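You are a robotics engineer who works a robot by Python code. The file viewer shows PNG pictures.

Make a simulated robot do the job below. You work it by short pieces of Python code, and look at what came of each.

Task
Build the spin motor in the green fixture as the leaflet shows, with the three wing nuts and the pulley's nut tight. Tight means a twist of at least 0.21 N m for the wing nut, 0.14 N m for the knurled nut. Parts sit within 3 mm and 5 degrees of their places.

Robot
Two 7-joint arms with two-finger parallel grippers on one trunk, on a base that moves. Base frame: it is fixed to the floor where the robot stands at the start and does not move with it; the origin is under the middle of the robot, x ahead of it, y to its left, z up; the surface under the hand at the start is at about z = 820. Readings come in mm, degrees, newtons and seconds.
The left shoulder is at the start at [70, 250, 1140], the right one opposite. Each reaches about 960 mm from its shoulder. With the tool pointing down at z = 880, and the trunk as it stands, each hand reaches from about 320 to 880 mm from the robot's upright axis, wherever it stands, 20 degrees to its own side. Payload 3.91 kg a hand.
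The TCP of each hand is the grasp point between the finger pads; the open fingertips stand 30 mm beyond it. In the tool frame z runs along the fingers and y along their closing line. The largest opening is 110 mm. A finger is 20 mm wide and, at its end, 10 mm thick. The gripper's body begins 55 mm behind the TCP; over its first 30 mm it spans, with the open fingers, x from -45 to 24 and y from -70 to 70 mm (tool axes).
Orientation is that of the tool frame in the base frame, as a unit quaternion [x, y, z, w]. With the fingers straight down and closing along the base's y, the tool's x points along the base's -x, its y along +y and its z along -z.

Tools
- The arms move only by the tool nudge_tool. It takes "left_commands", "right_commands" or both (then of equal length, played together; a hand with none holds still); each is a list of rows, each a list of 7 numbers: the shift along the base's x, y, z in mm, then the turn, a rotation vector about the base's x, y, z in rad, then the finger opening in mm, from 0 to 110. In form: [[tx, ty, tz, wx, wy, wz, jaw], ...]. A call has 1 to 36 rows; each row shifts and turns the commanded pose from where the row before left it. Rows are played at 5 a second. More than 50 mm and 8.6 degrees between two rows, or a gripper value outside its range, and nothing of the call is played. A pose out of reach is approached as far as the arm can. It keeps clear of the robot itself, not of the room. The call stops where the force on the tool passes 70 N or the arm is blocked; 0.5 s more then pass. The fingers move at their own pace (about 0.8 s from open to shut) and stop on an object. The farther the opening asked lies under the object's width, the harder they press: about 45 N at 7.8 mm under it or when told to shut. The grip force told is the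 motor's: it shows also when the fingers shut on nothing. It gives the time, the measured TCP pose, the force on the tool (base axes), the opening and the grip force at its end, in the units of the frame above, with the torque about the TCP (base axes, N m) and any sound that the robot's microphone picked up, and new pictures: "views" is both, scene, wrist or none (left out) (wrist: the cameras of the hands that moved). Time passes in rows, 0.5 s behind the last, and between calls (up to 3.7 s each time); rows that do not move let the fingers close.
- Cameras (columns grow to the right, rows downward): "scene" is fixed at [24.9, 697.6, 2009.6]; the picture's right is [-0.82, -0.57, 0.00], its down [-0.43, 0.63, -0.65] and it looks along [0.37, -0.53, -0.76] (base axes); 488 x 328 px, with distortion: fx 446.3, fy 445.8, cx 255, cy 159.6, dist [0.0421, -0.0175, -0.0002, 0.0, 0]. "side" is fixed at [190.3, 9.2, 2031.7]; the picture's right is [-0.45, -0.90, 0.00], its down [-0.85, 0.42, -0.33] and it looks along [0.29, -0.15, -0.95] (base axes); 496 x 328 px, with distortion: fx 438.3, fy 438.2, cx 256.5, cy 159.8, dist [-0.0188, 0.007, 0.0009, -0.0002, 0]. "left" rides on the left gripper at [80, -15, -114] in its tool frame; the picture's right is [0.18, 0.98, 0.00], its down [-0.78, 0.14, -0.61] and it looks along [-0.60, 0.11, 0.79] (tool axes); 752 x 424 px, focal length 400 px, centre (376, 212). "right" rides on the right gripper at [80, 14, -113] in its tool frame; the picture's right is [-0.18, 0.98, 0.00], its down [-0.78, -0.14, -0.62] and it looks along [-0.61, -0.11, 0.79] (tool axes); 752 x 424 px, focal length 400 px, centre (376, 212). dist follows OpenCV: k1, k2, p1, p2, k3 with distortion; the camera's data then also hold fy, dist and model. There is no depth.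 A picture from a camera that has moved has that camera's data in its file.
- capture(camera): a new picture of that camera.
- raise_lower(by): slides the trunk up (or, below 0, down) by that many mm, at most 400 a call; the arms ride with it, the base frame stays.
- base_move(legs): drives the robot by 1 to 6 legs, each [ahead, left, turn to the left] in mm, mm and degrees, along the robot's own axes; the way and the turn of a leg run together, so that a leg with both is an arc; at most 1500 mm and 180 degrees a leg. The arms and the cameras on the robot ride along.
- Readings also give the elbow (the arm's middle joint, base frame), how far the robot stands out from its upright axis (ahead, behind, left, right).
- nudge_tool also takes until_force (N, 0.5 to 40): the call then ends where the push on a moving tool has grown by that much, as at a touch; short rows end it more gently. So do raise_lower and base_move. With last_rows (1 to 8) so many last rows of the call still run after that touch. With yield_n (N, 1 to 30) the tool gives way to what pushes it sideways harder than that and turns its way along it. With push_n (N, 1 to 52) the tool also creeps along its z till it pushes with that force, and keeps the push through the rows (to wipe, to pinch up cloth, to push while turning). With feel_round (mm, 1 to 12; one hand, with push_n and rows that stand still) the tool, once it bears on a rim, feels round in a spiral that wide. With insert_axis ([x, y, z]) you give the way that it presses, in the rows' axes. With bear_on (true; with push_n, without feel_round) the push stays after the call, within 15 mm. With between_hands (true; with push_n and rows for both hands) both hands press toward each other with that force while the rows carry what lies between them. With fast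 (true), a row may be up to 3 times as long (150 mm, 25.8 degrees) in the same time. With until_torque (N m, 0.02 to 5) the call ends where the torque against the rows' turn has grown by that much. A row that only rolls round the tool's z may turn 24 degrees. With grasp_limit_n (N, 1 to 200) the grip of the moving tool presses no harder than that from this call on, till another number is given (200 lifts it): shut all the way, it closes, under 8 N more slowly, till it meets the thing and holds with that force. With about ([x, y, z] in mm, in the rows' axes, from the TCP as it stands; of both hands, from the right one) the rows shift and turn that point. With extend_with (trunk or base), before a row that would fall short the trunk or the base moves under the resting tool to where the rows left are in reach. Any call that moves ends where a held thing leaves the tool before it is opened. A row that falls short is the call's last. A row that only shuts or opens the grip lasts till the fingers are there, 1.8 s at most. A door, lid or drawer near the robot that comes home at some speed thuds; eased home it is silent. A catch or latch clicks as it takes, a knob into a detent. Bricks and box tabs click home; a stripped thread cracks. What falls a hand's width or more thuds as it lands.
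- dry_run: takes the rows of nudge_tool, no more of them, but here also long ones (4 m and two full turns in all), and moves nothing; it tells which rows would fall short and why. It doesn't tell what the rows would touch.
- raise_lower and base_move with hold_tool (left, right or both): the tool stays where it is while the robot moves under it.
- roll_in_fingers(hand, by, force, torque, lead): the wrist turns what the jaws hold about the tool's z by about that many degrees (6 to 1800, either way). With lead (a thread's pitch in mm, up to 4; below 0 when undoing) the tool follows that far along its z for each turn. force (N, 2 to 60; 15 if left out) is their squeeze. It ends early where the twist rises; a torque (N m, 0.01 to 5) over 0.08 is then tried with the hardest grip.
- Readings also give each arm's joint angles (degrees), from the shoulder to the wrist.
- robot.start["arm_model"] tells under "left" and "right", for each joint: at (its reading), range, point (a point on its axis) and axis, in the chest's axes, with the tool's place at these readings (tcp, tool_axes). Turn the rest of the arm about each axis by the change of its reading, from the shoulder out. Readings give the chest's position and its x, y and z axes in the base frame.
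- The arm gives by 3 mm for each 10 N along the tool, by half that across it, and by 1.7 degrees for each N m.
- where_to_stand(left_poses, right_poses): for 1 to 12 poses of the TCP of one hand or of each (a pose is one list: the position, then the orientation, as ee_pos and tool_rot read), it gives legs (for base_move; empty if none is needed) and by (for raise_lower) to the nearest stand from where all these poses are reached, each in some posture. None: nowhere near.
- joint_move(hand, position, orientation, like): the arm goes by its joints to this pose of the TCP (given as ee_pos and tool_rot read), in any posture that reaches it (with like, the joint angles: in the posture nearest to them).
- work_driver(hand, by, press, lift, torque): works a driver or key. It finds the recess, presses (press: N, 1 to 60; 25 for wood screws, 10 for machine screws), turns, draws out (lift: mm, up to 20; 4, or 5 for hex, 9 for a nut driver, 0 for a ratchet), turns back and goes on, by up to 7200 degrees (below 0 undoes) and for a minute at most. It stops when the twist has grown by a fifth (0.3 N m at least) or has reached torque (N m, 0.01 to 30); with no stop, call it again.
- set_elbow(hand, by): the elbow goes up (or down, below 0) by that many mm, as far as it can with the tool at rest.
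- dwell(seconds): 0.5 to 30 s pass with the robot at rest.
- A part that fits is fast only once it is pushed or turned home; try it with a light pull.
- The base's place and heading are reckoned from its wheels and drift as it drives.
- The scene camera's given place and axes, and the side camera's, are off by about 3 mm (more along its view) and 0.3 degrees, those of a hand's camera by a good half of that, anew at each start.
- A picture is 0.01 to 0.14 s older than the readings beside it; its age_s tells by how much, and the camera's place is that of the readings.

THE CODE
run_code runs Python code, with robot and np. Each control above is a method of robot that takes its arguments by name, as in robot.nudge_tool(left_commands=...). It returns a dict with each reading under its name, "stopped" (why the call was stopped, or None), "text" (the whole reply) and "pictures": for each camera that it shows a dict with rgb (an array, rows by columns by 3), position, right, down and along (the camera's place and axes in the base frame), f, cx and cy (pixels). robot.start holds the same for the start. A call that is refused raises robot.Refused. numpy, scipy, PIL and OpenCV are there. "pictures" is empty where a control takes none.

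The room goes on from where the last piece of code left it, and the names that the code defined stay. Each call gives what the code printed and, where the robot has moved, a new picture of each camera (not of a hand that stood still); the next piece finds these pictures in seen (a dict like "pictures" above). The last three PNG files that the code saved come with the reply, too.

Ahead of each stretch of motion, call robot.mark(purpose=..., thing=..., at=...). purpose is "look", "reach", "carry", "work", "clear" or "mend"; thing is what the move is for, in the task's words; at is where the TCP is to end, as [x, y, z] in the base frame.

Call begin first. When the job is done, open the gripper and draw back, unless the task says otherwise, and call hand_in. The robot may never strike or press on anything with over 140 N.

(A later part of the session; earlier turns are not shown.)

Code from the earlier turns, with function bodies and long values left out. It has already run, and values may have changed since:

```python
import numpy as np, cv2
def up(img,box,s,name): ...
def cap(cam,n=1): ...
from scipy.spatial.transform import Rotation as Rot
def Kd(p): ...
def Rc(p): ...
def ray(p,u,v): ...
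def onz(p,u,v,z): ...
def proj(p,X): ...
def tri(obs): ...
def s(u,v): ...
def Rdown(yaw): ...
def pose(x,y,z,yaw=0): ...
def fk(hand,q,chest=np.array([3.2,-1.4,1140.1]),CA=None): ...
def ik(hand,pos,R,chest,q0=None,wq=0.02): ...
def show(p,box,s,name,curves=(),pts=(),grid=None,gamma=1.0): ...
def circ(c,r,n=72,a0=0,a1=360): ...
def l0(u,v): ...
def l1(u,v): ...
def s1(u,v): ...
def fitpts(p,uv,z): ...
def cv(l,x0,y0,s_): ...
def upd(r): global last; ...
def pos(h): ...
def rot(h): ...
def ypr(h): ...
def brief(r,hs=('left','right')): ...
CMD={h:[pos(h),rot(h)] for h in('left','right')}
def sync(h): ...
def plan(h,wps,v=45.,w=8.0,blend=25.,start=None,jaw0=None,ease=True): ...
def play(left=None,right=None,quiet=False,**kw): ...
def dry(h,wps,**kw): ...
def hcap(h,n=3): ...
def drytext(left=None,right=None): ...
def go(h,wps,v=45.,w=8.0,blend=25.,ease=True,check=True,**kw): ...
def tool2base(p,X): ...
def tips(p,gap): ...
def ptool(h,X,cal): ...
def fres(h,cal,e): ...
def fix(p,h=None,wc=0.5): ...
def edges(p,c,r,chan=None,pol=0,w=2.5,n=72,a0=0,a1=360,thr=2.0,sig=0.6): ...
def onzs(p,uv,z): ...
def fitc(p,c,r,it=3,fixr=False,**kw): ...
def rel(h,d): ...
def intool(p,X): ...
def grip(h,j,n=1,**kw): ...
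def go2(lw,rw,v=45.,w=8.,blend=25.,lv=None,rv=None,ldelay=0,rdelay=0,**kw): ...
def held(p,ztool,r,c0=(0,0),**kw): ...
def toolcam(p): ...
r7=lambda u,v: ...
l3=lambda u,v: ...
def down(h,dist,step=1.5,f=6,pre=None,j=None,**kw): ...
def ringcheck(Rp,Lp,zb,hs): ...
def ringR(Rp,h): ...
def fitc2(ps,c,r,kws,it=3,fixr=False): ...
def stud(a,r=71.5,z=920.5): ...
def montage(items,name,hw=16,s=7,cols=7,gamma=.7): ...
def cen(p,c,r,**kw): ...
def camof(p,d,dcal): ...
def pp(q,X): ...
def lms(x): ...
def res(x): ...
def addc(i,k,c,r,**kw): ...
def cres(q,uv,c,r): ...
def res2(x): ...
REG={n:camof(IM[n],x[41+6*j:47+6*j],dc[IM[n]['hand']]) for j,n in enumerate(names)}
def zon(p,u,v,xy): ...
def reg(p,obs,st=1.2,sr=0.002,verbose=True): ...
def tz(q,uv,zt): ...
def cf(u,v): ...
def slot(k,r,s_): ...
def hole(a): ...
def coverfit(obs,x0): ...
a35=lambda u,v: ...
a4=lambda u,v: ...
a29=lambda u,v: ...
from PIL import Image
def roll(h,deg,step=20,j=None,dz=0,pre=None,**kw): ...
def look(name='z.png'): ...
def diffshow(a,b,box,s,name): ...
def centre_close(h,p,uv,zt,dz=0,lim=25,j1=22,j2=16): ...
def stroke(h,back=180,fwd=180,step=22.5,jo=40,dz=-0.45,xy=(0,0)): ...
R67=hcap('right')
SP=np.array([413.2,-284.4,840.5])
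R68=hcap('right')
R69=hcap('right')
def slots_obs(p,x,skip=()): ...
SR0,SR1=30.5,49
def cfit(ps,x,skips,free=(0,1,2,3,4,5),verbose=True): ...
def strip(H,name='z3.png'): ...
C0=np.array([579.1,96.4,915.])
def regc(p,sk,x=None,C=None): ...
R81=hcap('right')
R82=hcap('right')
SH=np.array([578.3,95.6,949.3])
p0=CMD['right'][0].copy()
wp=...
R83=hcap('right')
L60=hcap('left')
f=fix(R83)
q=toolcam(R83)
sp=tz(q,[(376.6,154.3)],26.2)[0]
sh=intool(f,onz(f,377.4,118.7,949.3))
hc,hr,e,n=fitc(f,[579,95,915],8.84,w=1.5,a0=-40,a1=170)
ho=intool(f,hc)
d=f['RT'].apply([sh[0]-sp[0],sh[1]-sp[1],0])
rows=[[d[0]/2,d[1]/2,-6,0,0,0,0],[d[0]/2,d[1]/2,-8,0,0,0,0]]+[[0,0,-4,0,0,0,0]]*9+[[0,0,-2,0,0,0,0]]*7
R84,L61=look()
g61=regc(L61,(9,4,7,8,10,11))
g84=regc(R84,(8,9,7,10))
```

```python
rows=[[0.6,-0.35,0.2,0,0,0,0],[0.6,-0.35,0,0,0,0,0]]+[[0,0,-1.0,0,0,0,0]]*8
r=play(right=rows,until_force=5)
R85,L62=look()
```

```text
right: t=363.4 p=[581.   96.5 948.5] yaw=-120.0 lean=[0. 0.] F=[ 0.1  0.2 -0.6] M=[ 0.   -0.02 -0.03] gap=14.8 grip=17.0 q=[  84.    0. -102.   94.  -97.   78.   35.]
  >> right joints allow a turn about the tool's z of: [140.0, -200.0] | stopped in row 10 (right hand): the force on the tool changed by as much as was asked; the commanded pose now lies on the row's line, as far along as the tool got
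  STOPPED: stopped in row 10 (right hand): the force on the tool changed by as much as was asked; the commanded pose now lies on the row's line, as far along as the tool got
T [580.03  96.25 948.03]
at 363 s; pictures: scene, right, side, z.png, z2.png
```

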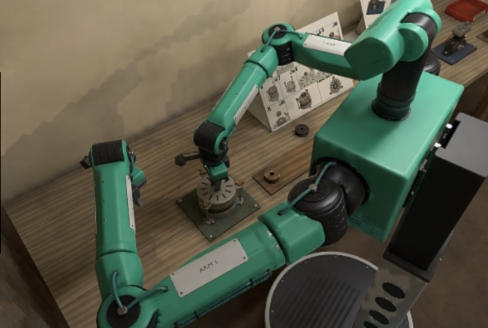

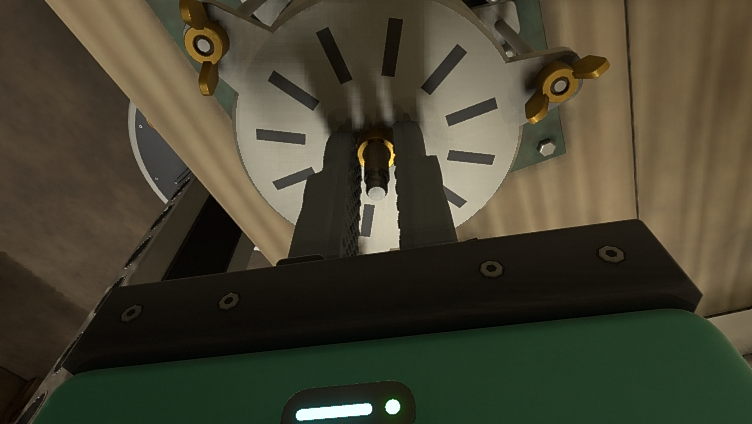

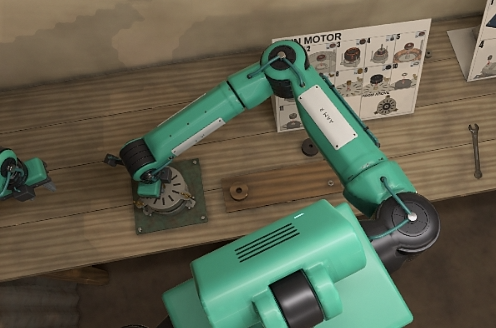

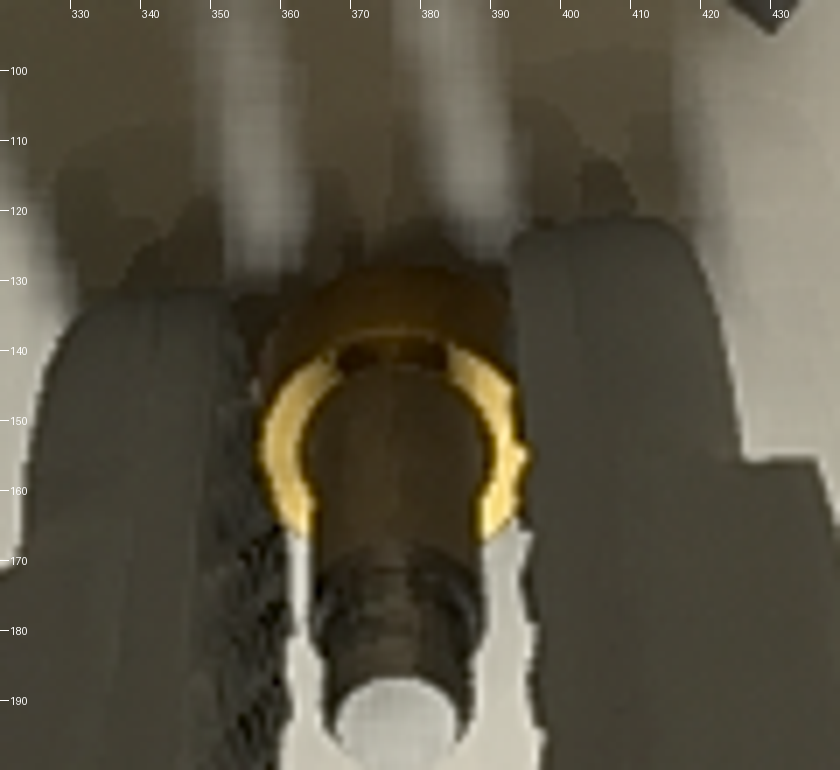

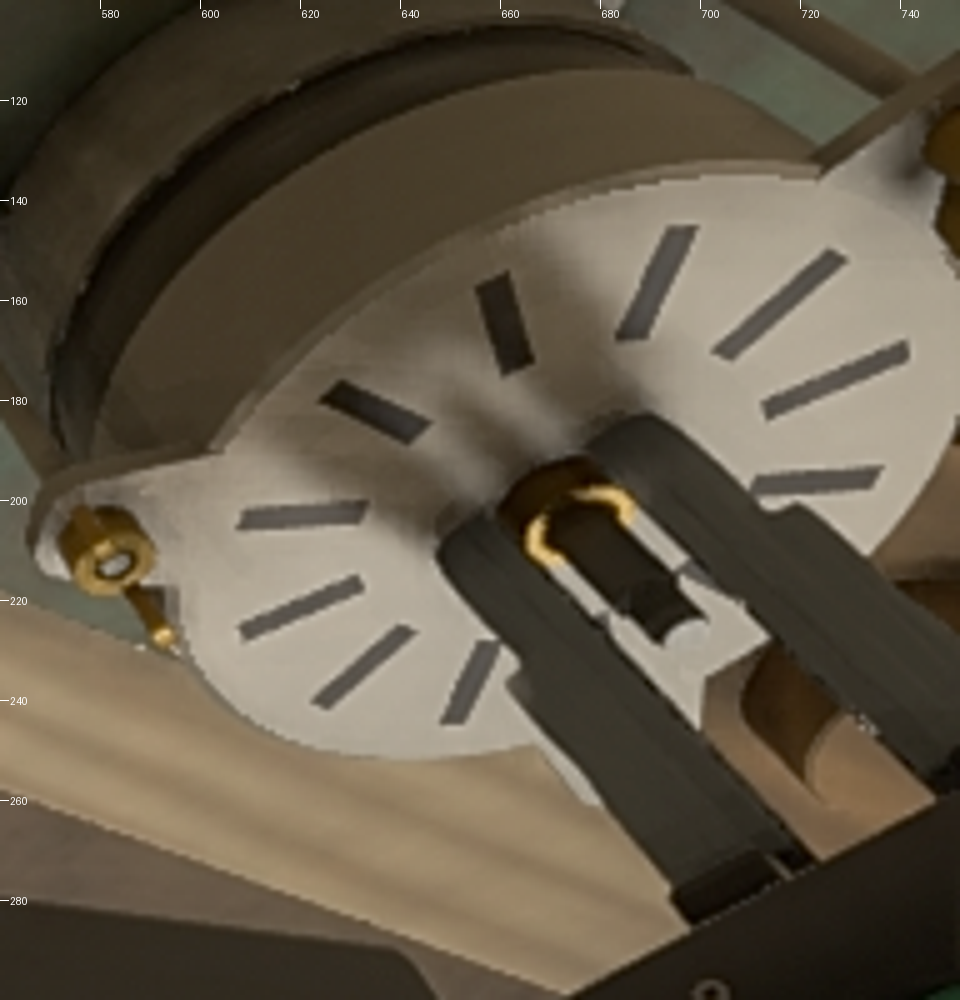

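```python
f67=fix(R67); f81=fix(R81); f68=fix(R68)
# align the three pictures on the spacer's top
s81=onz(f81,376.3,151.0,840.5); print(s81, SP)
g81=dict(f81); g81['position']=f81['position']+(SP-s81)
for z in (834,836,838):
    a=fitc(f67,[526,-336,z],26,w=3,a0=180,a1=400); b=fitc(g81,a[0],26,w=3,a0=215,a1=330)
    h1=fitc(f67,a[0],5.4,w=1.2); h2=fitc(g81,b[0],5.4,w=1.2)
    print(z,a,b,h1,h2)
print(tri([(f67,544.6,193.2),(g81,705.3,65.7)]))
bt=fitc(f67,[526,-336,820],26,w=2.5,a0=85,a1=200); print('bottom',bt)
show(g81,(590,0,752,145),6,'z.png',grid=10,gamma=0.6)
```

```text
[ 412.16 -284.74  840.5 ] [ 413.2 -284.4  840.5]
834 (array([ 527.65, -338.56,  834.  ]), 26.48, 0.29, 72) (array([ 527.65, -338.68,  834.  ]), 26.61, 0.11, 48) (array([ 527.41, -338.22,  834.  ]), 5.28, 0.17, 62) (array([ 527.46, -338.34,  834.  ]), 5.32, 0.09, 72)
836 (array([ 526.67, -337.09,  836.  ]), 26.15, 0.29, 71) (array([ 526.83, -337.18,  836.  ]), 26.22, 0.1, 48) (array([ 526.42, -336.75,  836.  ]), 5.22, 0.17, 62) (array([ 526.63, -336.81,  836.  ]), 5.25, 0.09, 72)
838 (array([ 525.68, -335.63,  838.  ]), 25.82, 0.29, 71) (array([ 526.  , -335.54,  838.  ]), 25.96, 0.1, 48) (array([ 525.44, -335.29,  838.  ]), 5.15, 0.17, 62) (array([ 525.8 , -335.27,  838.  ]), 5.18, 0.09, 72)
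(array([ 527.45, -338.2 ,  834.22]), [0.04, 0.04])
bottom (array([ 525.87, -335.99,  820.  ]), 25.84, 0.11, 72)
at 363 s; pictures: z.png
```

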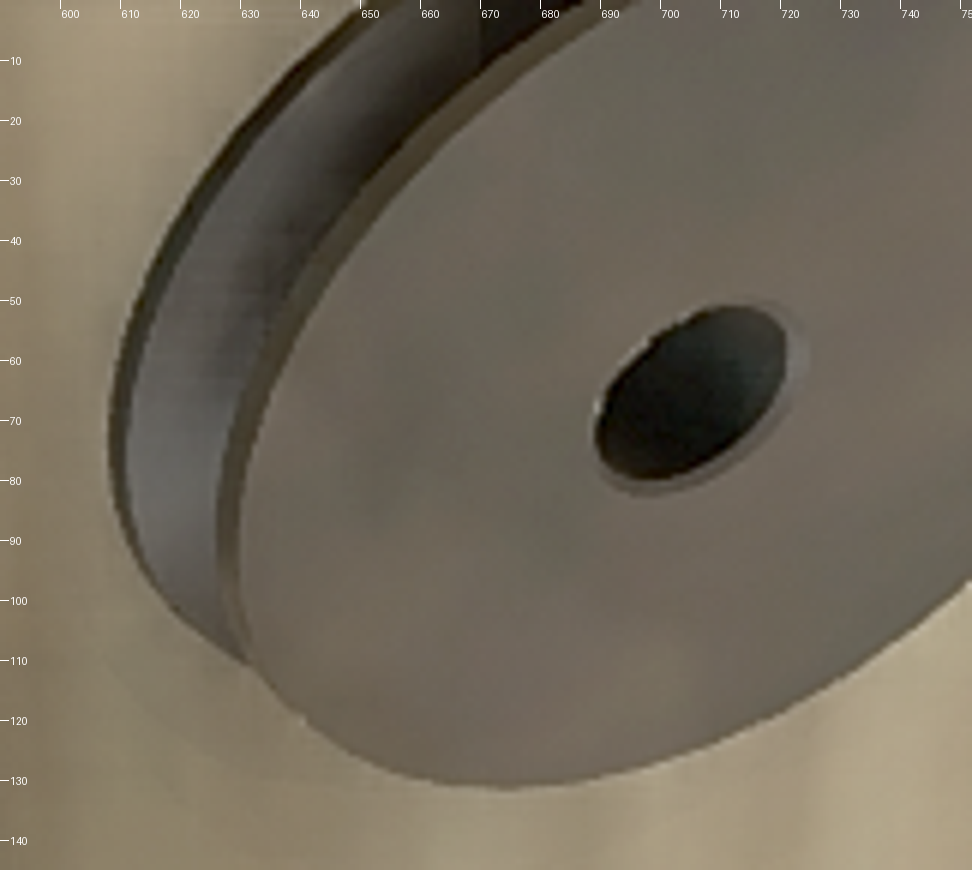

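```python
PU=np.array([526.2,-336.2,837.6])
print([onz(f67,u,v,829.7) for u,v in ((455,160),(520,0))])
p0=CMD['right'][0].copy()
robot.mark(purpose='clear',thing='spacer',at=[p0[0],p0[1],990])
grip('right',28,quiet=True)
wp=[(p0+[0,0,22],None,32),(p0+[0,-4,46],None,38),([545,-60,985],Rdown(-90),55),([PU[0]-4,PU[1]+30,905],Rdown(-45),68),([PU[0],PU[1]+1,885],Rdown(-40),68),([PU[0],PU[1]+1,866],None,68)]
robot.mark(purpose='reach',thing='pulley',at=[PU[0],PU[1],853])
r=go('right',wp,v=38,blend=12)
R86=hcap('right'); f=fix(R86); print(f['T']); L63=hcap('left')
show(f,(270,50,490,240),4.5,'z.png',grid=10,gamma=0.7,curves=[circ(PU,26),circ(PU,5.25),circ(PU-[0,0,17.6],26)])
g63=regc(L63,(9,4))
show(g63,(650,180,720,245),14,'z2.png',grid=10,gamma=0.6,curves=[circ(C0,8.84),circ([578.7,96.6,920.4],8),circ([578.7,96.6,949.3],3.2)])
```

```text
[array([ 481.51, -319.6 ,  829.7 ]), array([ 500.44, -250.22,  829.7 ])]
right: t=367.8 p=[ 525.3 -337.5  865.7] yaw=-39.8 lean=[0. 0.] F=[-0.9 -0.2  0.1] M=[0.02 0.04 0.  ] gap=67.7 grip=0.0 q=[  86.   62. -124.  125. -115.   61.  -71.]
  >> right joints allow a turn about the tool's z of: [250.0, -100.0]
[ 524.93 -337.57  865.52]
c [579.43  95.21 915.  ] tilt [0. 0.] yaw -17.17 rms 0.25 10
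at 368 s; pictures: scene, right, side, z.png, z2.png
```

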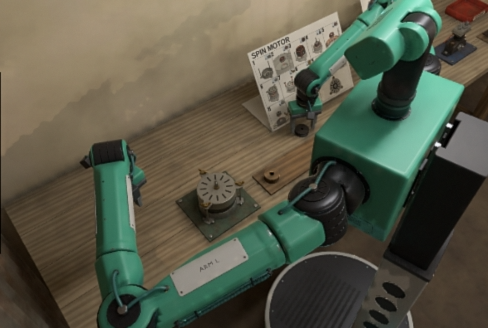

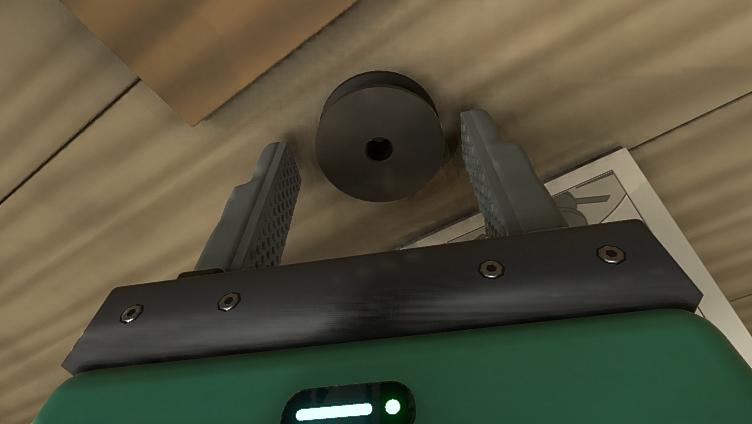

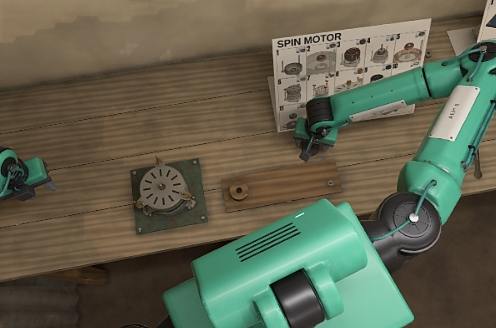

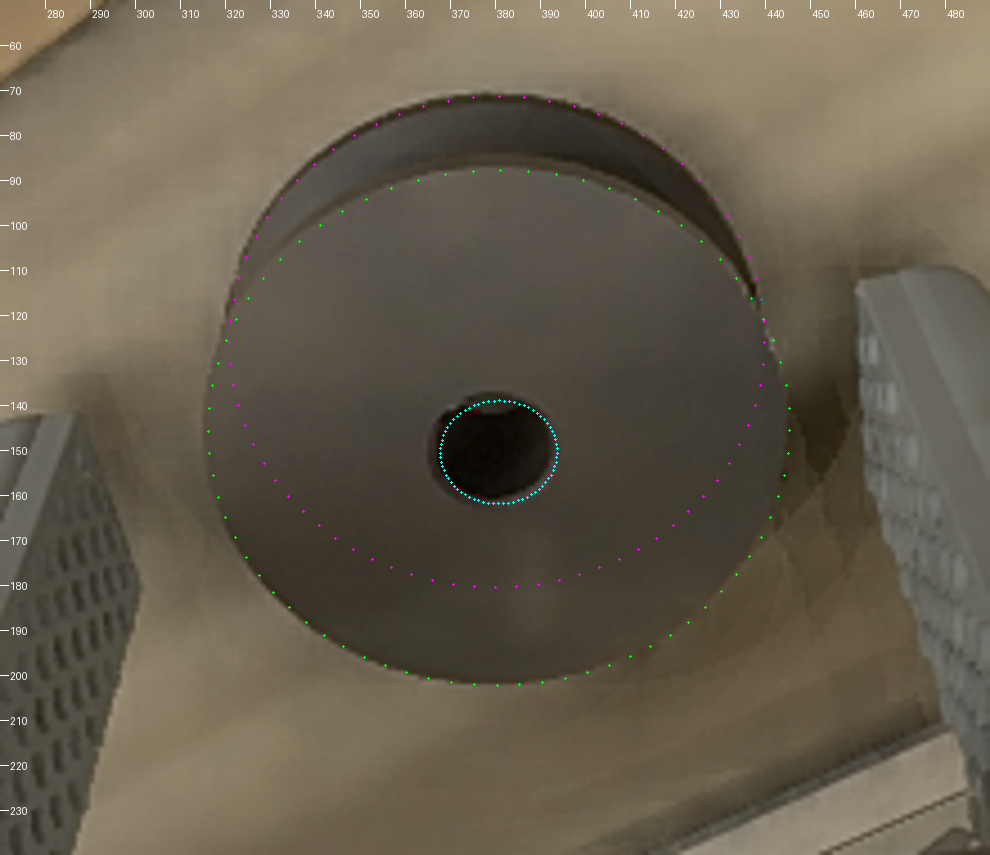

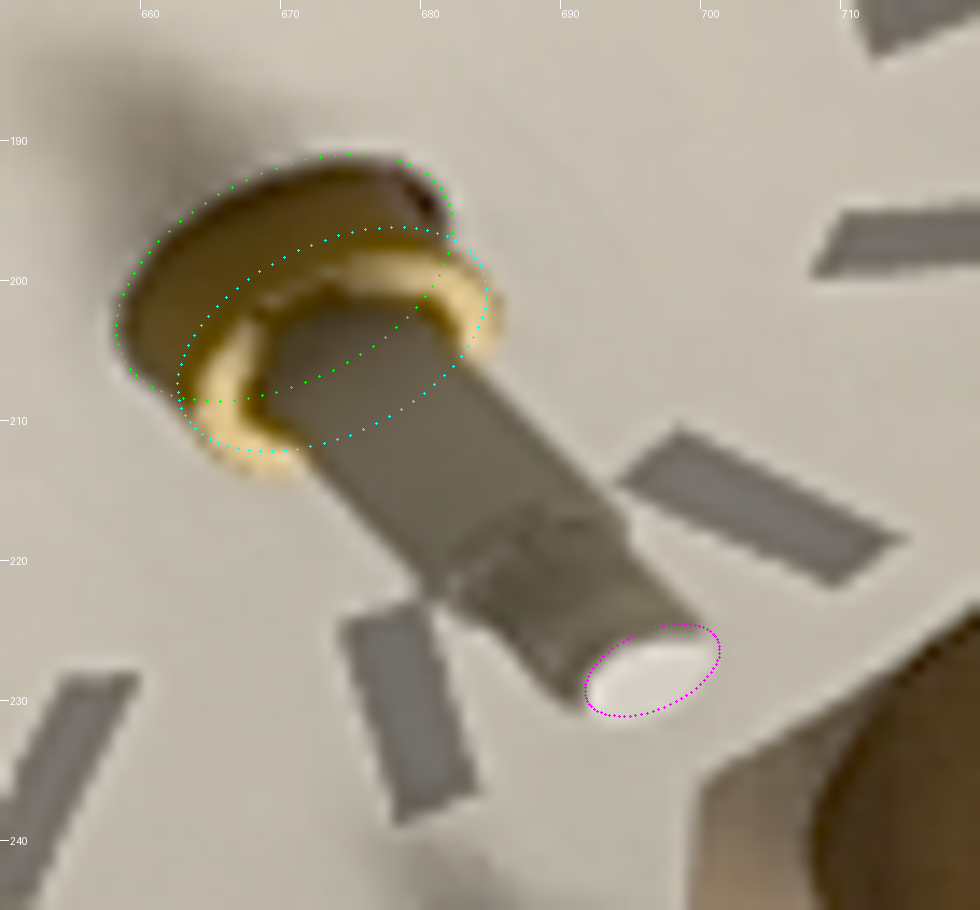

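```python
f=fix(R86); pc,pr_,e,n=fitc(f,PU,26,w=1.5,a0=-170,a1=90); print(pc,pr_,e,intool(f,pc))
d=pc-f['T']; print(d)
rows=[[d[0]/2,d[1]/2,-4,0,0,0,64],[d[0]/2,d[1]/2,-4,0,0,0,60],[0,0,-3,0,0,0,58],[0,0,-2,0,0,0,57]]
r=play(right=rows,until_force=5)
r=grip('right',0,grasp_limit_n=25)
R87=hcap('right'); f=fix(R87); print(f['T'])
zt=f['T'][2]-837.6
print(zt,held(R87,zt,5.25,w=1.5), held(R87,zt,26,w=2,a0=-50,a1=50))
```

```text
[ 525.69 -336.19  837.6 ] 26.18 0.17 [ 0.31  1.54 27.92]
[  0.76   1.38 -27.92]
right: t=369.9 p=[ 525.9 -334.5  848.9] yaw=-39.9 lean=[-0.36  0.01] F=[-0.8  0.2  1.1] M=[-0.02  0.02 -0.02] gap=56.9 grip=0.0 q=[  85.   61. -124.  123. -116.   60.  -70.]
  >> right joints allow a turn about the tool's z of: [250.0, -110.0]
right: t=371.0 p=[ 525.7 -333.6  852. ] yaw=-39.9 lean=[-0.07  0.15] F=[ 0.3 -0.3 -0.1] M=[-0.01 -0.02 -0.03] gap=50.5 grip=22.0 q=[  84.   61. -124.  124. -116.   60.  -70.]
  >> left_mean force: [0.18, 0.07, -0.18] | right_mean force: [0.11, 0.17, 0.5] | right joints allow a turn about the tool's z of: [250.0, -110.0]
[ 526.35 -333.62  851.41]
13.805731427718115 (array([-1.05,  0.12, 13.81]), 5.32, 0.13, 67) (array([-1.51,  0.04, 13.81]), 26.13, 0.1, 72)
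at 371 s; pictures: scene, right, side
```

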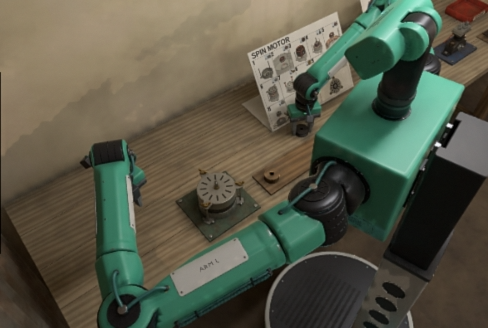

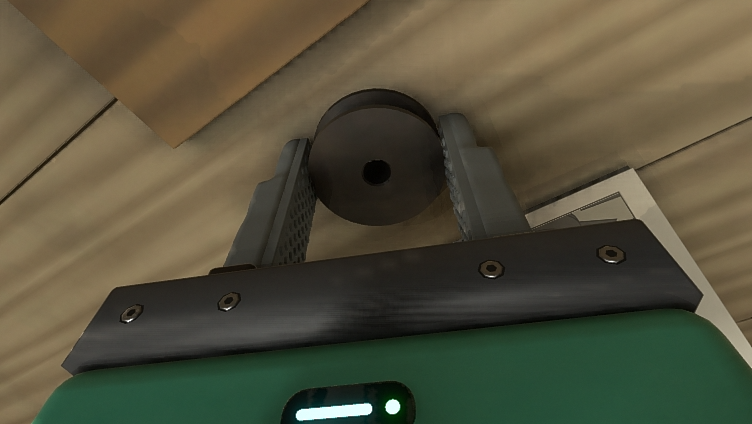

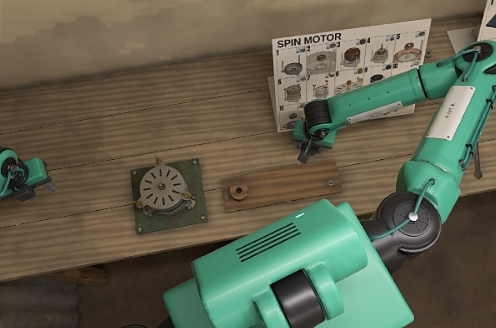

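```python
p0=CMD['right'][0].copy()
wp=[([p0[0],p0[1]+2,885],None,None),([535,-170,965],None,None),([570,40,1010],None,None),([578.2,96,1010],None,None),([578.2,96,997],None,None)]
robot.mark(purpose='carry',thing='pulley onto the shaft',at=[578.2,96,953])
r=go('right',wp,v=38,blend=14)
R88=hcap('right'); L64=hcap('left')
f=fix(R88); print(f['T'])
print(held(R88,13.8,5.25,c0=(-1.1,0.1),w=1.5), held(R88,13.8,26,c0=(-1.3,0),w=2,a0=-50,a1=50))
x=np.array([579.5,95,915,0,0,np.radians(-17)])
show(f,(230,0,520,240),3.5,'z.png',grid=20,gamma=0.7,curves=[np.array([x[:3]+Rot.from_euler('z',x[5]).apply(slot(k,r_,s_)) for k in range(12) for r_ in (SR0,SR1) for s_ in(-1,1)])])
show(fix(L64),(640,170,752,320),6.5,'z2.png',grid=10,gamma=0.7,curves=[circ([579,95.4,949.3],3.2),circ(f['T']+f['RT'].apply([-1.3,0.1,31.4]),26),circ(f['T']+f['RT'].apply([-1.3,0.1,13.8]),26),circ(f['T']+f['RT'].apply([-1.3,0.1,13.8]),5.25)])
```

```text
right: t=374.5 p=[577.5  95.4 995.5] yaw=-39.9 lean=[-0.07  0.15] F=[-0.1  1.  -0.4] M=[-0.03  0.02  0.01] gap=50.5 grip=21.8 q=[  91.    0. -102.   96.  -91.   77.  -44.]
  >> right joints allow a turn about the tool's z of: [210.0, -120.0]
[577.14  95.73 996.1 ]
(array([-1.11,  0.35, 13.8 ]), 5.46, 0.21, 45) (array([-1.7 , -0.02, 13.8 ]), 25.93, 0.12, 71)
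at 375 s; pictures: scene, right, side, z.png, z2.png
```

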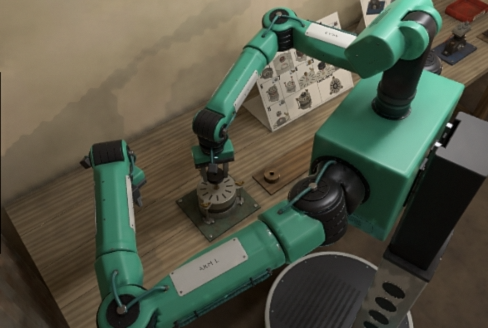

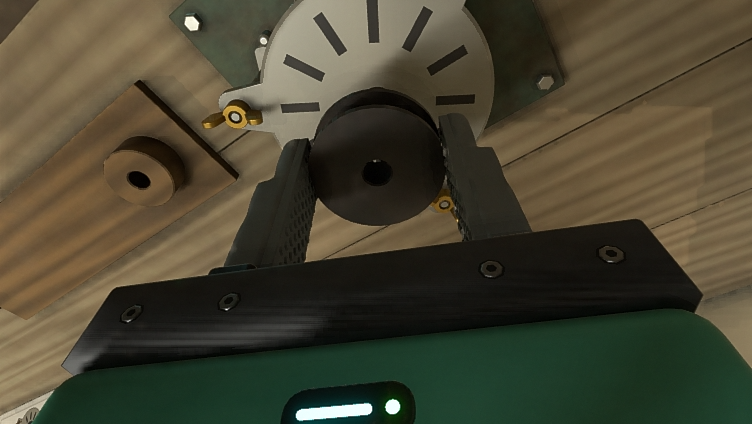

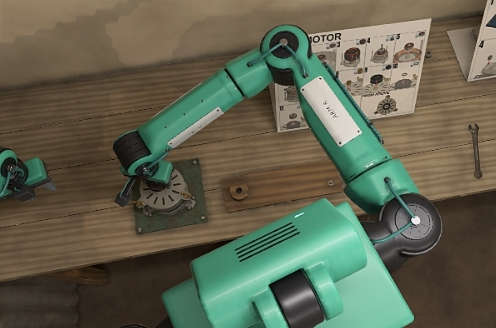

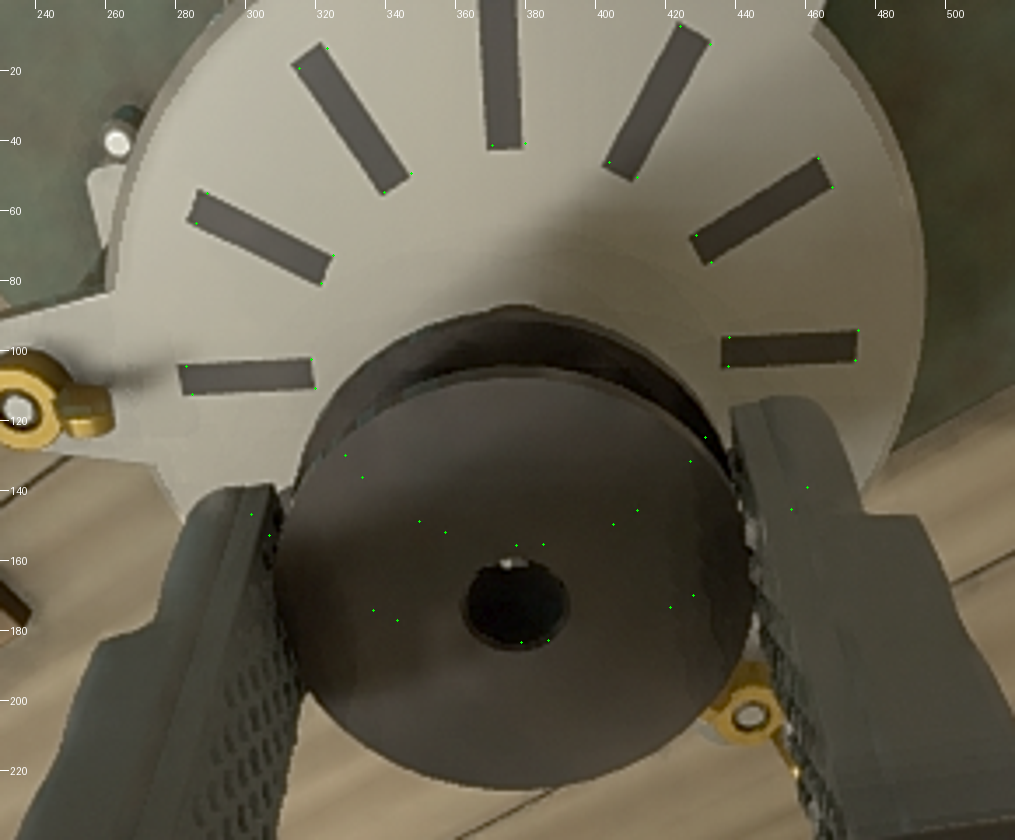

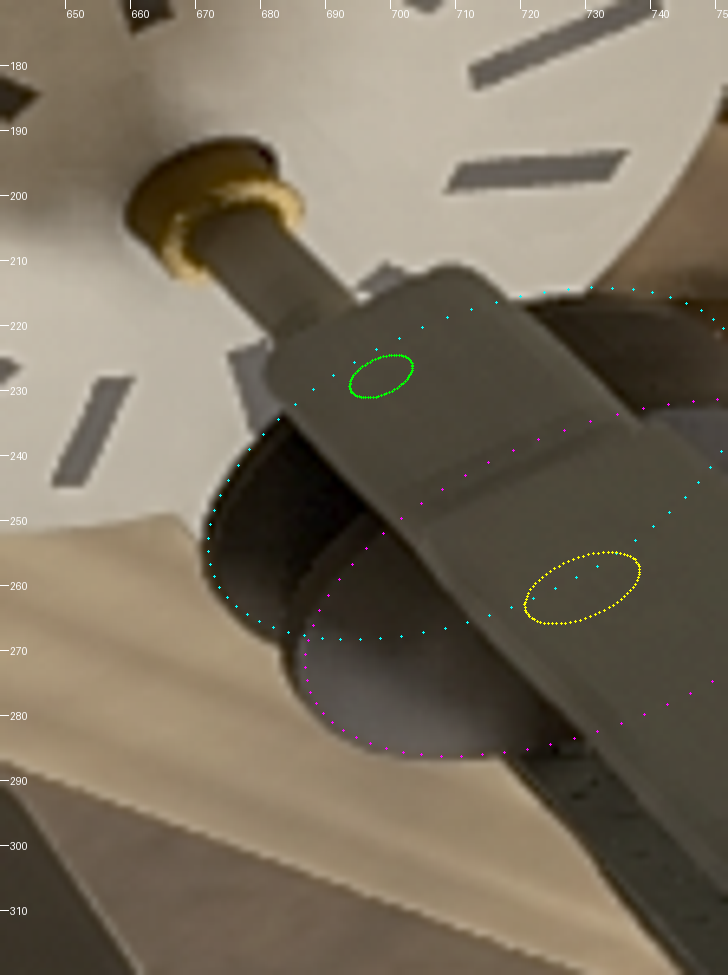

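```python
f=fix(R88)
x=cfit([f],[579.5,95,915,0,0,np.radians(-17)],[(9,10,11,0,1)],free=(0,1,5))
shaft=x[:3]+[-0.5,0.3,0]
pul=f['T']+f['RT'].apply([-1.4,0.1,31.4]); d=shaft-pul; print(pul,d)
rows=[[d[0]/2,d[1]/2,-4,0,0,0,0],[d[0]/2,d[1]/2,-6,0,0,0,0]]+[[0,0,-3.5,0,0,0,0]]*8+[[0,0,-2,0,0,0,0]]*7
r=play(right=rows,until_force=5)
R89,L65=look()
```

```text
c [578.95  94.48 915.  ] tilt [0. 0.] yaw -17.23 rms 0.24 5
[578.28  94.99 964.7 ] [  0.17  -0.21 -49.7 ]
right: t=378.0 p=[578.2  97.1 952.3] yaw=-39.9 lean=[-0.07  0.15] F=[ 1.  -0.4  0.1] M=[-0.03  0.01 -0.02] gap=50.5 grip=22.2 q=[  87.   -1. -105.   95.  -94.   75.  -44.]
  >> right joints allow a turn about the tool's z of: [220.0, -120.0] | stopped in row 15 (right hand): the force on the tool changed by as much as was asked; the commanded pose now lies on the row's line, as far along as the tool got
  STOPPED: stopped in row 15 (right hand): the force on the tool changed by as much as was asked; the commanded pose now lies on the row's line, as far along as the tool got
T [578.23  96.3  952.31]
at 378 s; pictures: scene, right, side, z.png, z2.png
```

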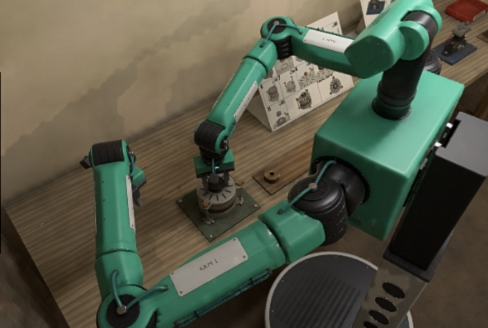

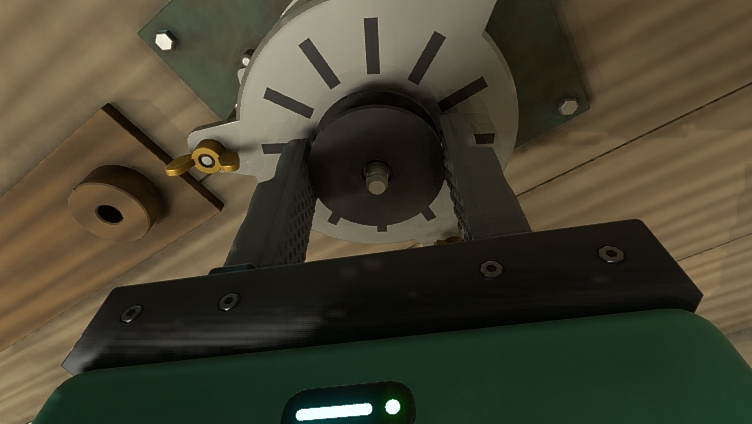

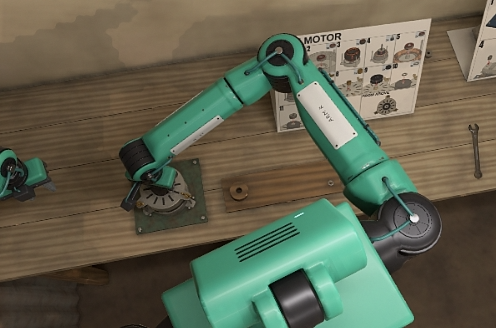

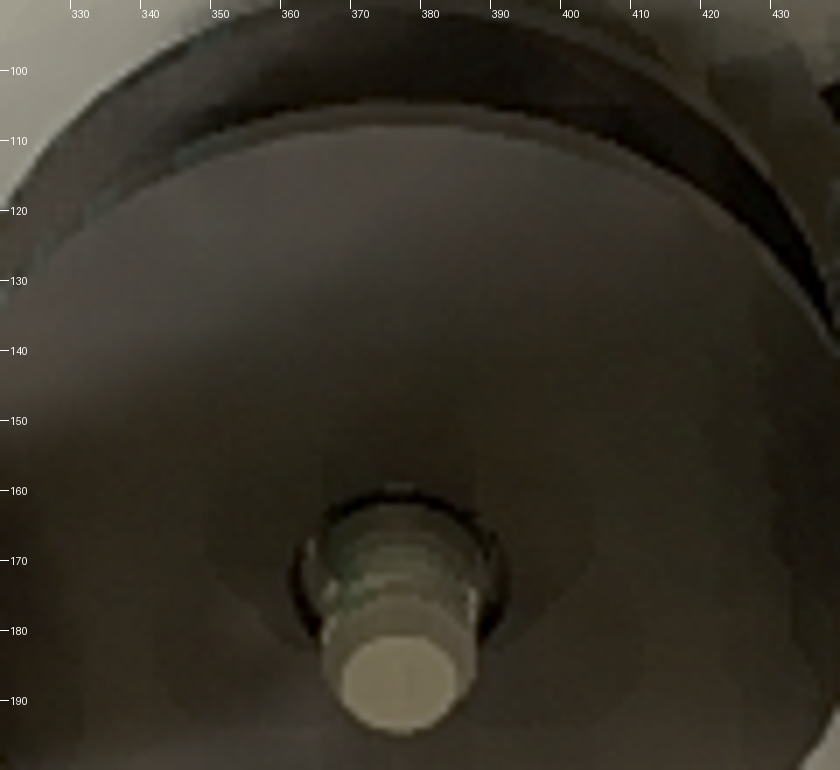

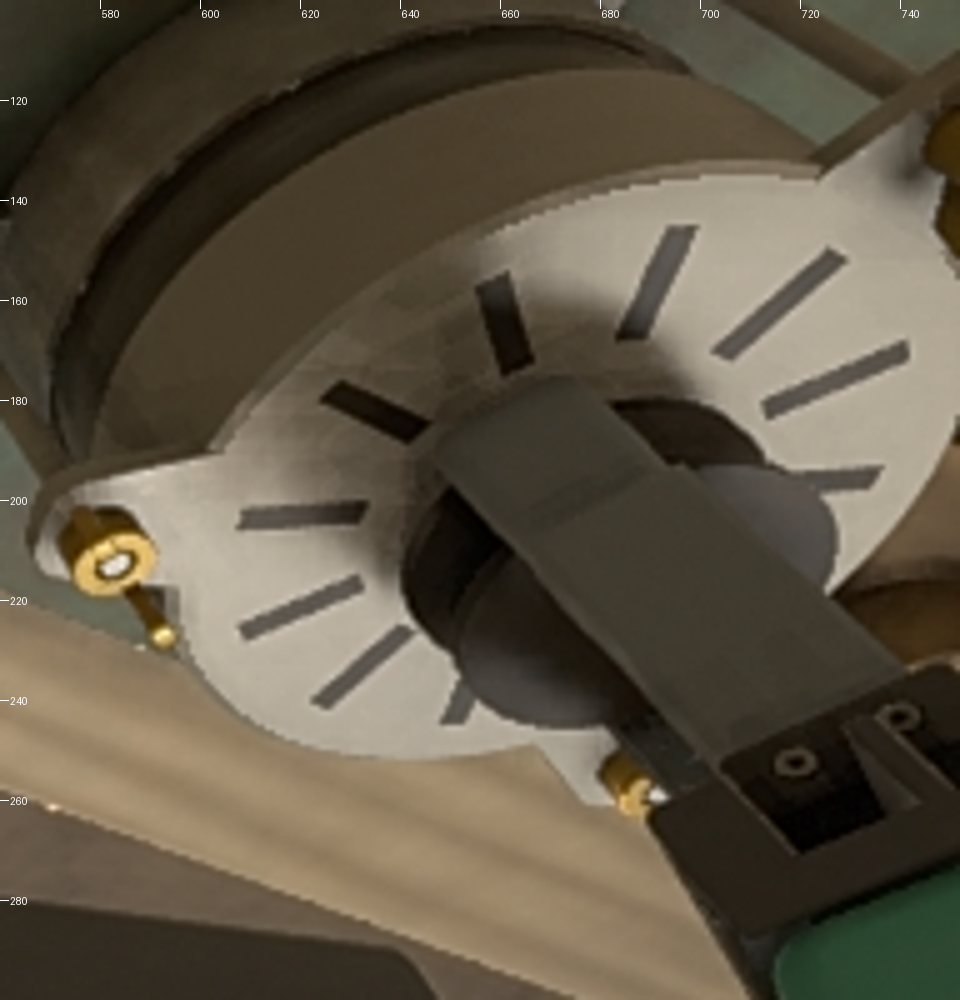

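```python
f68=fix(R68); f69=fix(R69); f82=fix(R82)
A=show(f69,(255,190,315,250),8,None,grid=10,gamma=0.7); B=show(f82,(395,195,455,255),8,None,grid=10,gamma=0.7)
C=show(f67,(265,165,325,225),8,None,grid=10,gamma=0.7)
best=[]
for k,p in REG.items():
    u,v=pp(p,np.array([403,-334,839.])); 
    if 10<u<742 and 10<v<414: best.append((np.linalg.norm(p['position']-[403,-334,839]),k,u,v))
print(best)
d_,k,u,v=sorted(best)[0]
D=show(REG[k],(u-20,v-20,u+20,v+20),12,None,grid=10,gamma=0.7)
M=Image.new('RGB',(960,960))
for i,im in enumerate((A,B,C,D)): M.paste(im,((i%2)*480,(i//2)*480))
M.save('z.png')
```

```text
[(np.float64(411.98183780942577), 'R24', np.float64(34.65610328109722), np.float64(71.50457342277946)), (np.float64(412.3743006316805), 'R25', np.float64(35.224573040250334), np.float64(71.42907057702593)), (np.float64(254.13147870201703), 'R4', np.float64(158.36914591741254), np.float64(153.4444521868103)), (np.float64(207.9378351085151), 'R5', np.float64(112.0498888540996), np.float64(212.81560466212792))]
at 378 s; pictures: z.png
```

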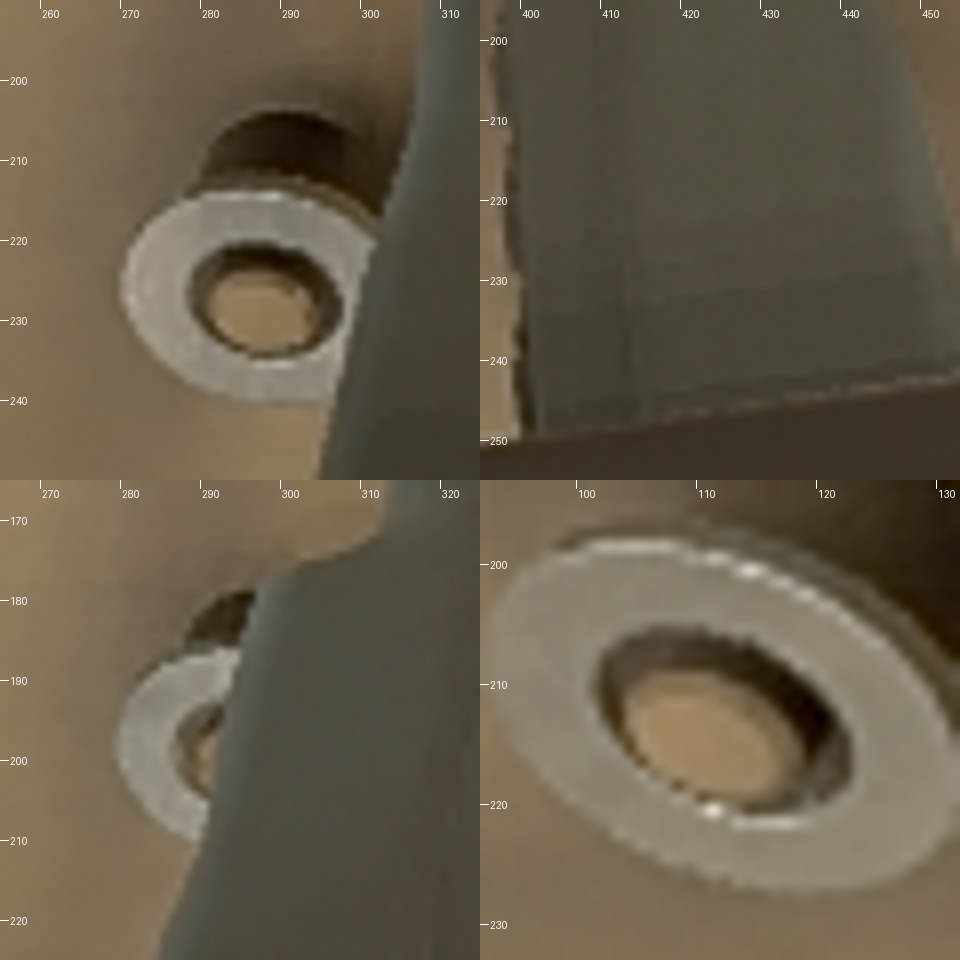

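```python
s69=fitc(f69,SP,7.8,w=2,a0=150,a1=390)[0]; g69=dict(f69); g69['position']=f69['position']+(SP-s69); print(s69)
R5_=REG['R5']; s5=fitc(R5_,SP,7.8,w=3,a0=150,a1=390); print(s5); g5=dict(R5_); g5['position']=R5_['position']+(SP-s5[0])
for z in (837,839,841,843):
    c0=onz(g69,288,227.3,z); a=fitc(g69,c0,8,w=1.5,a0=130,a1=300); h=fitc(g69,c0,4.3,w=0.8)
    c1=onz(g5,112.3,212.7,z); b=fitc(g5,c1,8,w=1.5)
    print(z,a,h,b)
print('pedestal foot',[ (r_,fitc(g69,[402.6,-334,829.7],r_,w=1.5,a0=40,a1=130,fixr=True)) for r_ in (5,5.5,6,6.5)])
show(g69,(255,190,315,250),12,'z.png',grid=10,gamma=0.7,curves=[circ([402.6,-334,839.3],8),circ([402.6,-334,837.7],8),circ([402.6,-334,829.7],5.5)])
```

```text
[ 412.77 -285.    840.5 ]
(array([ 413.58, -284.47,  840.5 ]), 7.88, 0.21, 64)
837 (array([ 401.53, -334.94,  837.  ]), 7.75, 0.17, 71) (array([ 401.86, -335.02,  837.  ]), 4.46, 0.11, 72) (array([ 403.44, -336.1 ,  837.  ]), 8.22, 0.13, 72)
839 (array([ 402.18, -333.28,  839.  ]), 7.64, 0.17, 71) (array([ 402.5 , -333.35,  839.  ]), 4.4, 0.11, 72) (array([ 402.76, -333.9 ,  839.  ]), 8.1, 0.12, 72)
841 (array([ 402.83, -331.61,  841.  ]), 7.53, 0.17, 71) (array([ 403.15, -331.68,  841.  ]), 4.33, 0.11, 72) (array([ 402.09, -331.71,  841.  ]), 7.98, 0.12, 72)
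843 (array([ 403.47, -329.95,  843.  ]), 7.41, 0.16, 71) (array([ 403.79, -330.01,  843.  ]), 4.27, 0.1, 72) (array([ 401.42, -329.5 ,  843.  ]), 7.86, 0.12, 72)
Traceback (most recent call last):
  File "code135", line 7, in <module>
    print('pedestal foot',[ (r_,fitc(g69,[402.6,-334,829.7],r_,w=1.5,a0=40,a1=130,fixr=True)) for r_ in (5,5.5,6,6.5)])
                                ~~~~^^^^^^^^^^^^^^^^^^^^^^^^^^^^^^^^^^^^^^^^^^^^^^^^^^^^^^^^
  File "code15", line 33, in fitc
    uv=edges(p,c,r,w=w if k==0 else min(w,1.8),**kw); X=onzs(p,uv,c[2])[:,:2]
                                                        ~~~~^^^^^^^^^^^
  File "code15", line 28, in onzs
    K,d=Kd(p); x=cv2.undistortPoints(np.array(uv,float)[:,None,:],K,d)[:,0]
                                     ~~~~~~~~~~~~~~~~~~^^^^^^^^^^
IndexError: too many indices for array: array is 1-dimensional, but 2 were indexed
at 378 s; pictures: none, as the robot has not moved
```

```python
WA=np.array([402.5,-333.2,839.5])
p0=CMD['right'][0].copy()
wp=[(p0+[0,0,22],None,62),(p0+[-2,-6,42],None,58),([515,-90,972],Rdown(-50),42),([440,-265,900],Rdown(-58),28),([WA[0]+0.5,WA[1]+1.5,882],Rdown(-60),27),([WA[0]+0.5,WA[1]+1.5,869],None,27)]
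print(drytext(right=plan('right',wp,38,blend=12)))
robot.mark(purpose='clear',thing='pulley',at=[p0[0],p0[1],992])
grip('right',62,quiet=True)
robot.mark(purpose='reach',thing='washer',at=[WA[0],WA[1],867])
r=go('right',wp,v=38,blend=12)
R90=hcap('right'); f=fix(R90); print(f['T']); L66=hcap('left')
show(f,(320,100,440,200),8,'z.png',grid=10,gamma=0.7,curves=[circ(WA,8),circ(WA,4.2)])
g66=regc(L66,(9,4,5,7,8,10,11))
show(g66,(630,165,740,255),9,'z2.png',grid=10,gamma=0.6,curves=[circ([578.7,96.6,939.5],26),circ([578.7,96.6,921.9],26),circ([578.7,96.6,949.3],3.2)])
```

```text
every row is in reach
right: t=383.5 p=[ 403.2 -333.7  869.3] yaw=-59.7 lean=[-0.04  0.16] F=[ 0.2 -0.2 -0.3] M=[0.   0.01 0.05] gap=26.6 grip=0.0 q=[  77.   72. -125.  141. -132.   66.  -40.]
  >> right joints allow a turn about the tool's z of: [220.0, -140.0]
[ 402.6  -334.23  869.78]
c [577.19  93.6  915.  ] tilt [0. 0.] yaw -16.98 rms 2.18 5
at 384 s; pictures: scene, right, side, z.png, z2.png
```

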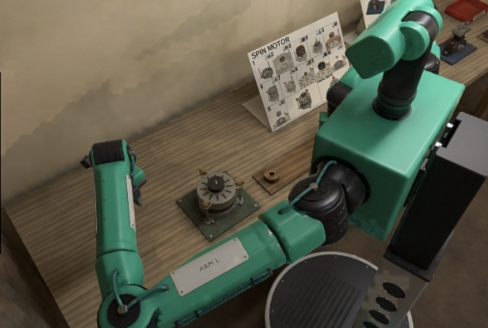

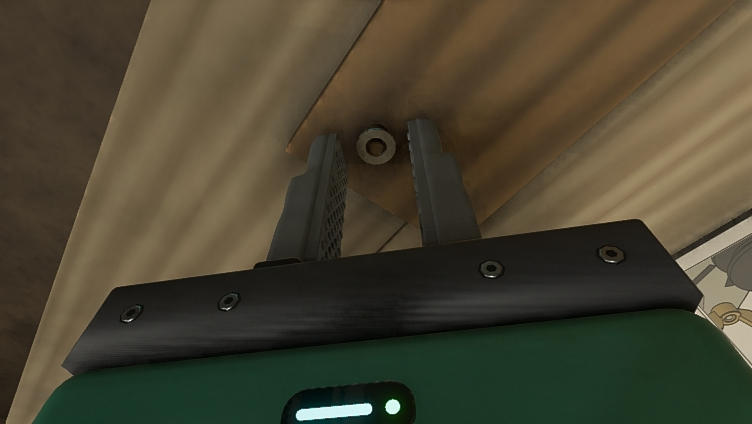

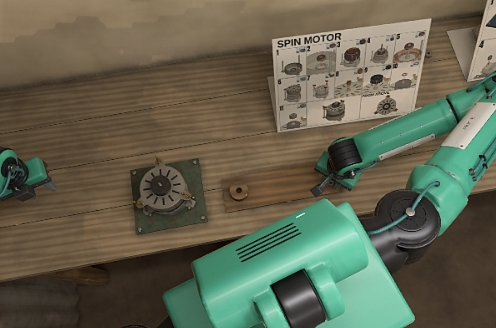

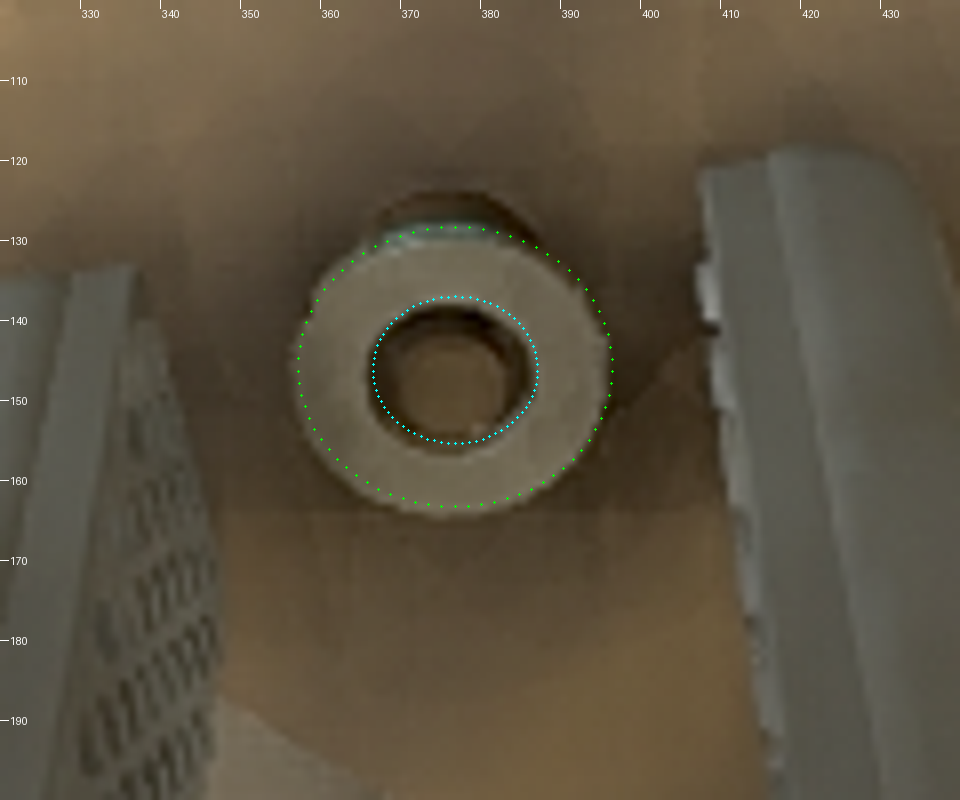

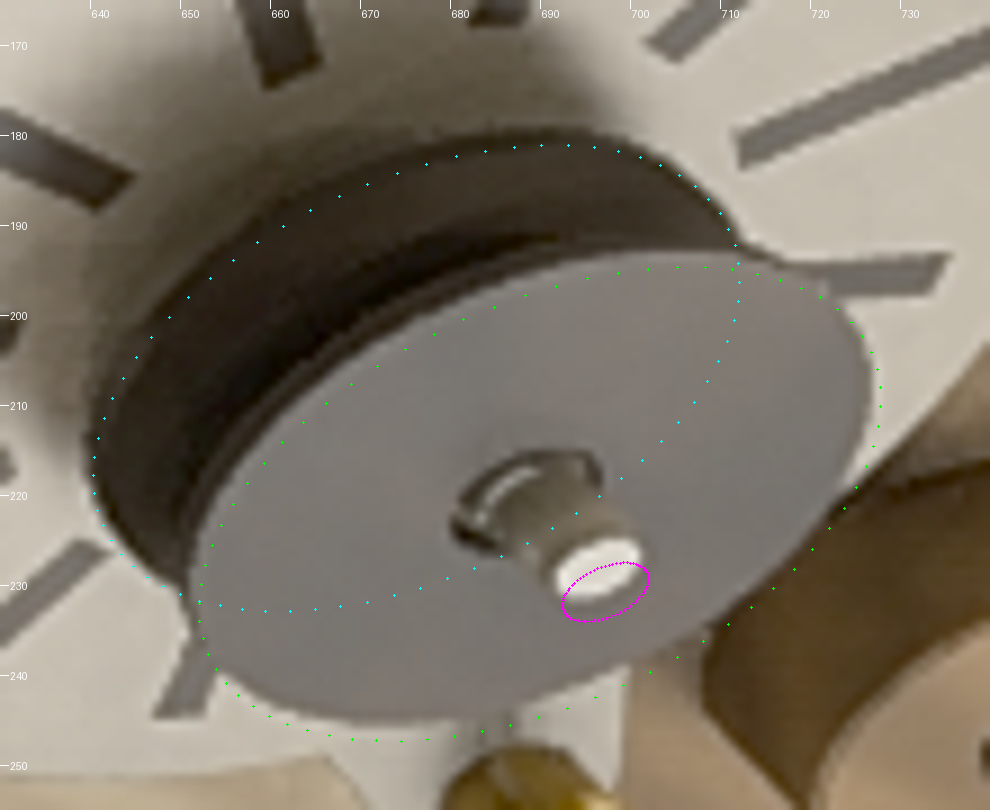

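```python
r=centre_close('right',R90,(376.2,147.5),30.1,dz=-2.8,lim=12,j1=23,j2=20)
R91=hcap('right'); f=fix(R91); print(f['T'])
show(f,(320,100,440,200),8,'z.png',grid=10,gamma=0.7,curves=[circ(f['T']+f['RT'].apply([0,0,27.3]),8)])
```

```text
tool [ 0.52  0.06 30.1 ] shift [-0.21  0.48  0.  ]
right: t=384.9 p=[ 401.8 -332.4  868.1] yaw=-59.7 lean=[-0.16 -0.04] F=[0.2 0.  0.7] M=[0.01 0.01 0.02] gap=15.2 grip=12.6 q=[  76.   71. -125.  141. -133.   66.  -40.]
  >> right joints allow a turn about the tool's z of: [220.0, -140.0]
[ 401.87 -333.17  867.92]
at 385 s; pictures: scene, right, side, z.png
```

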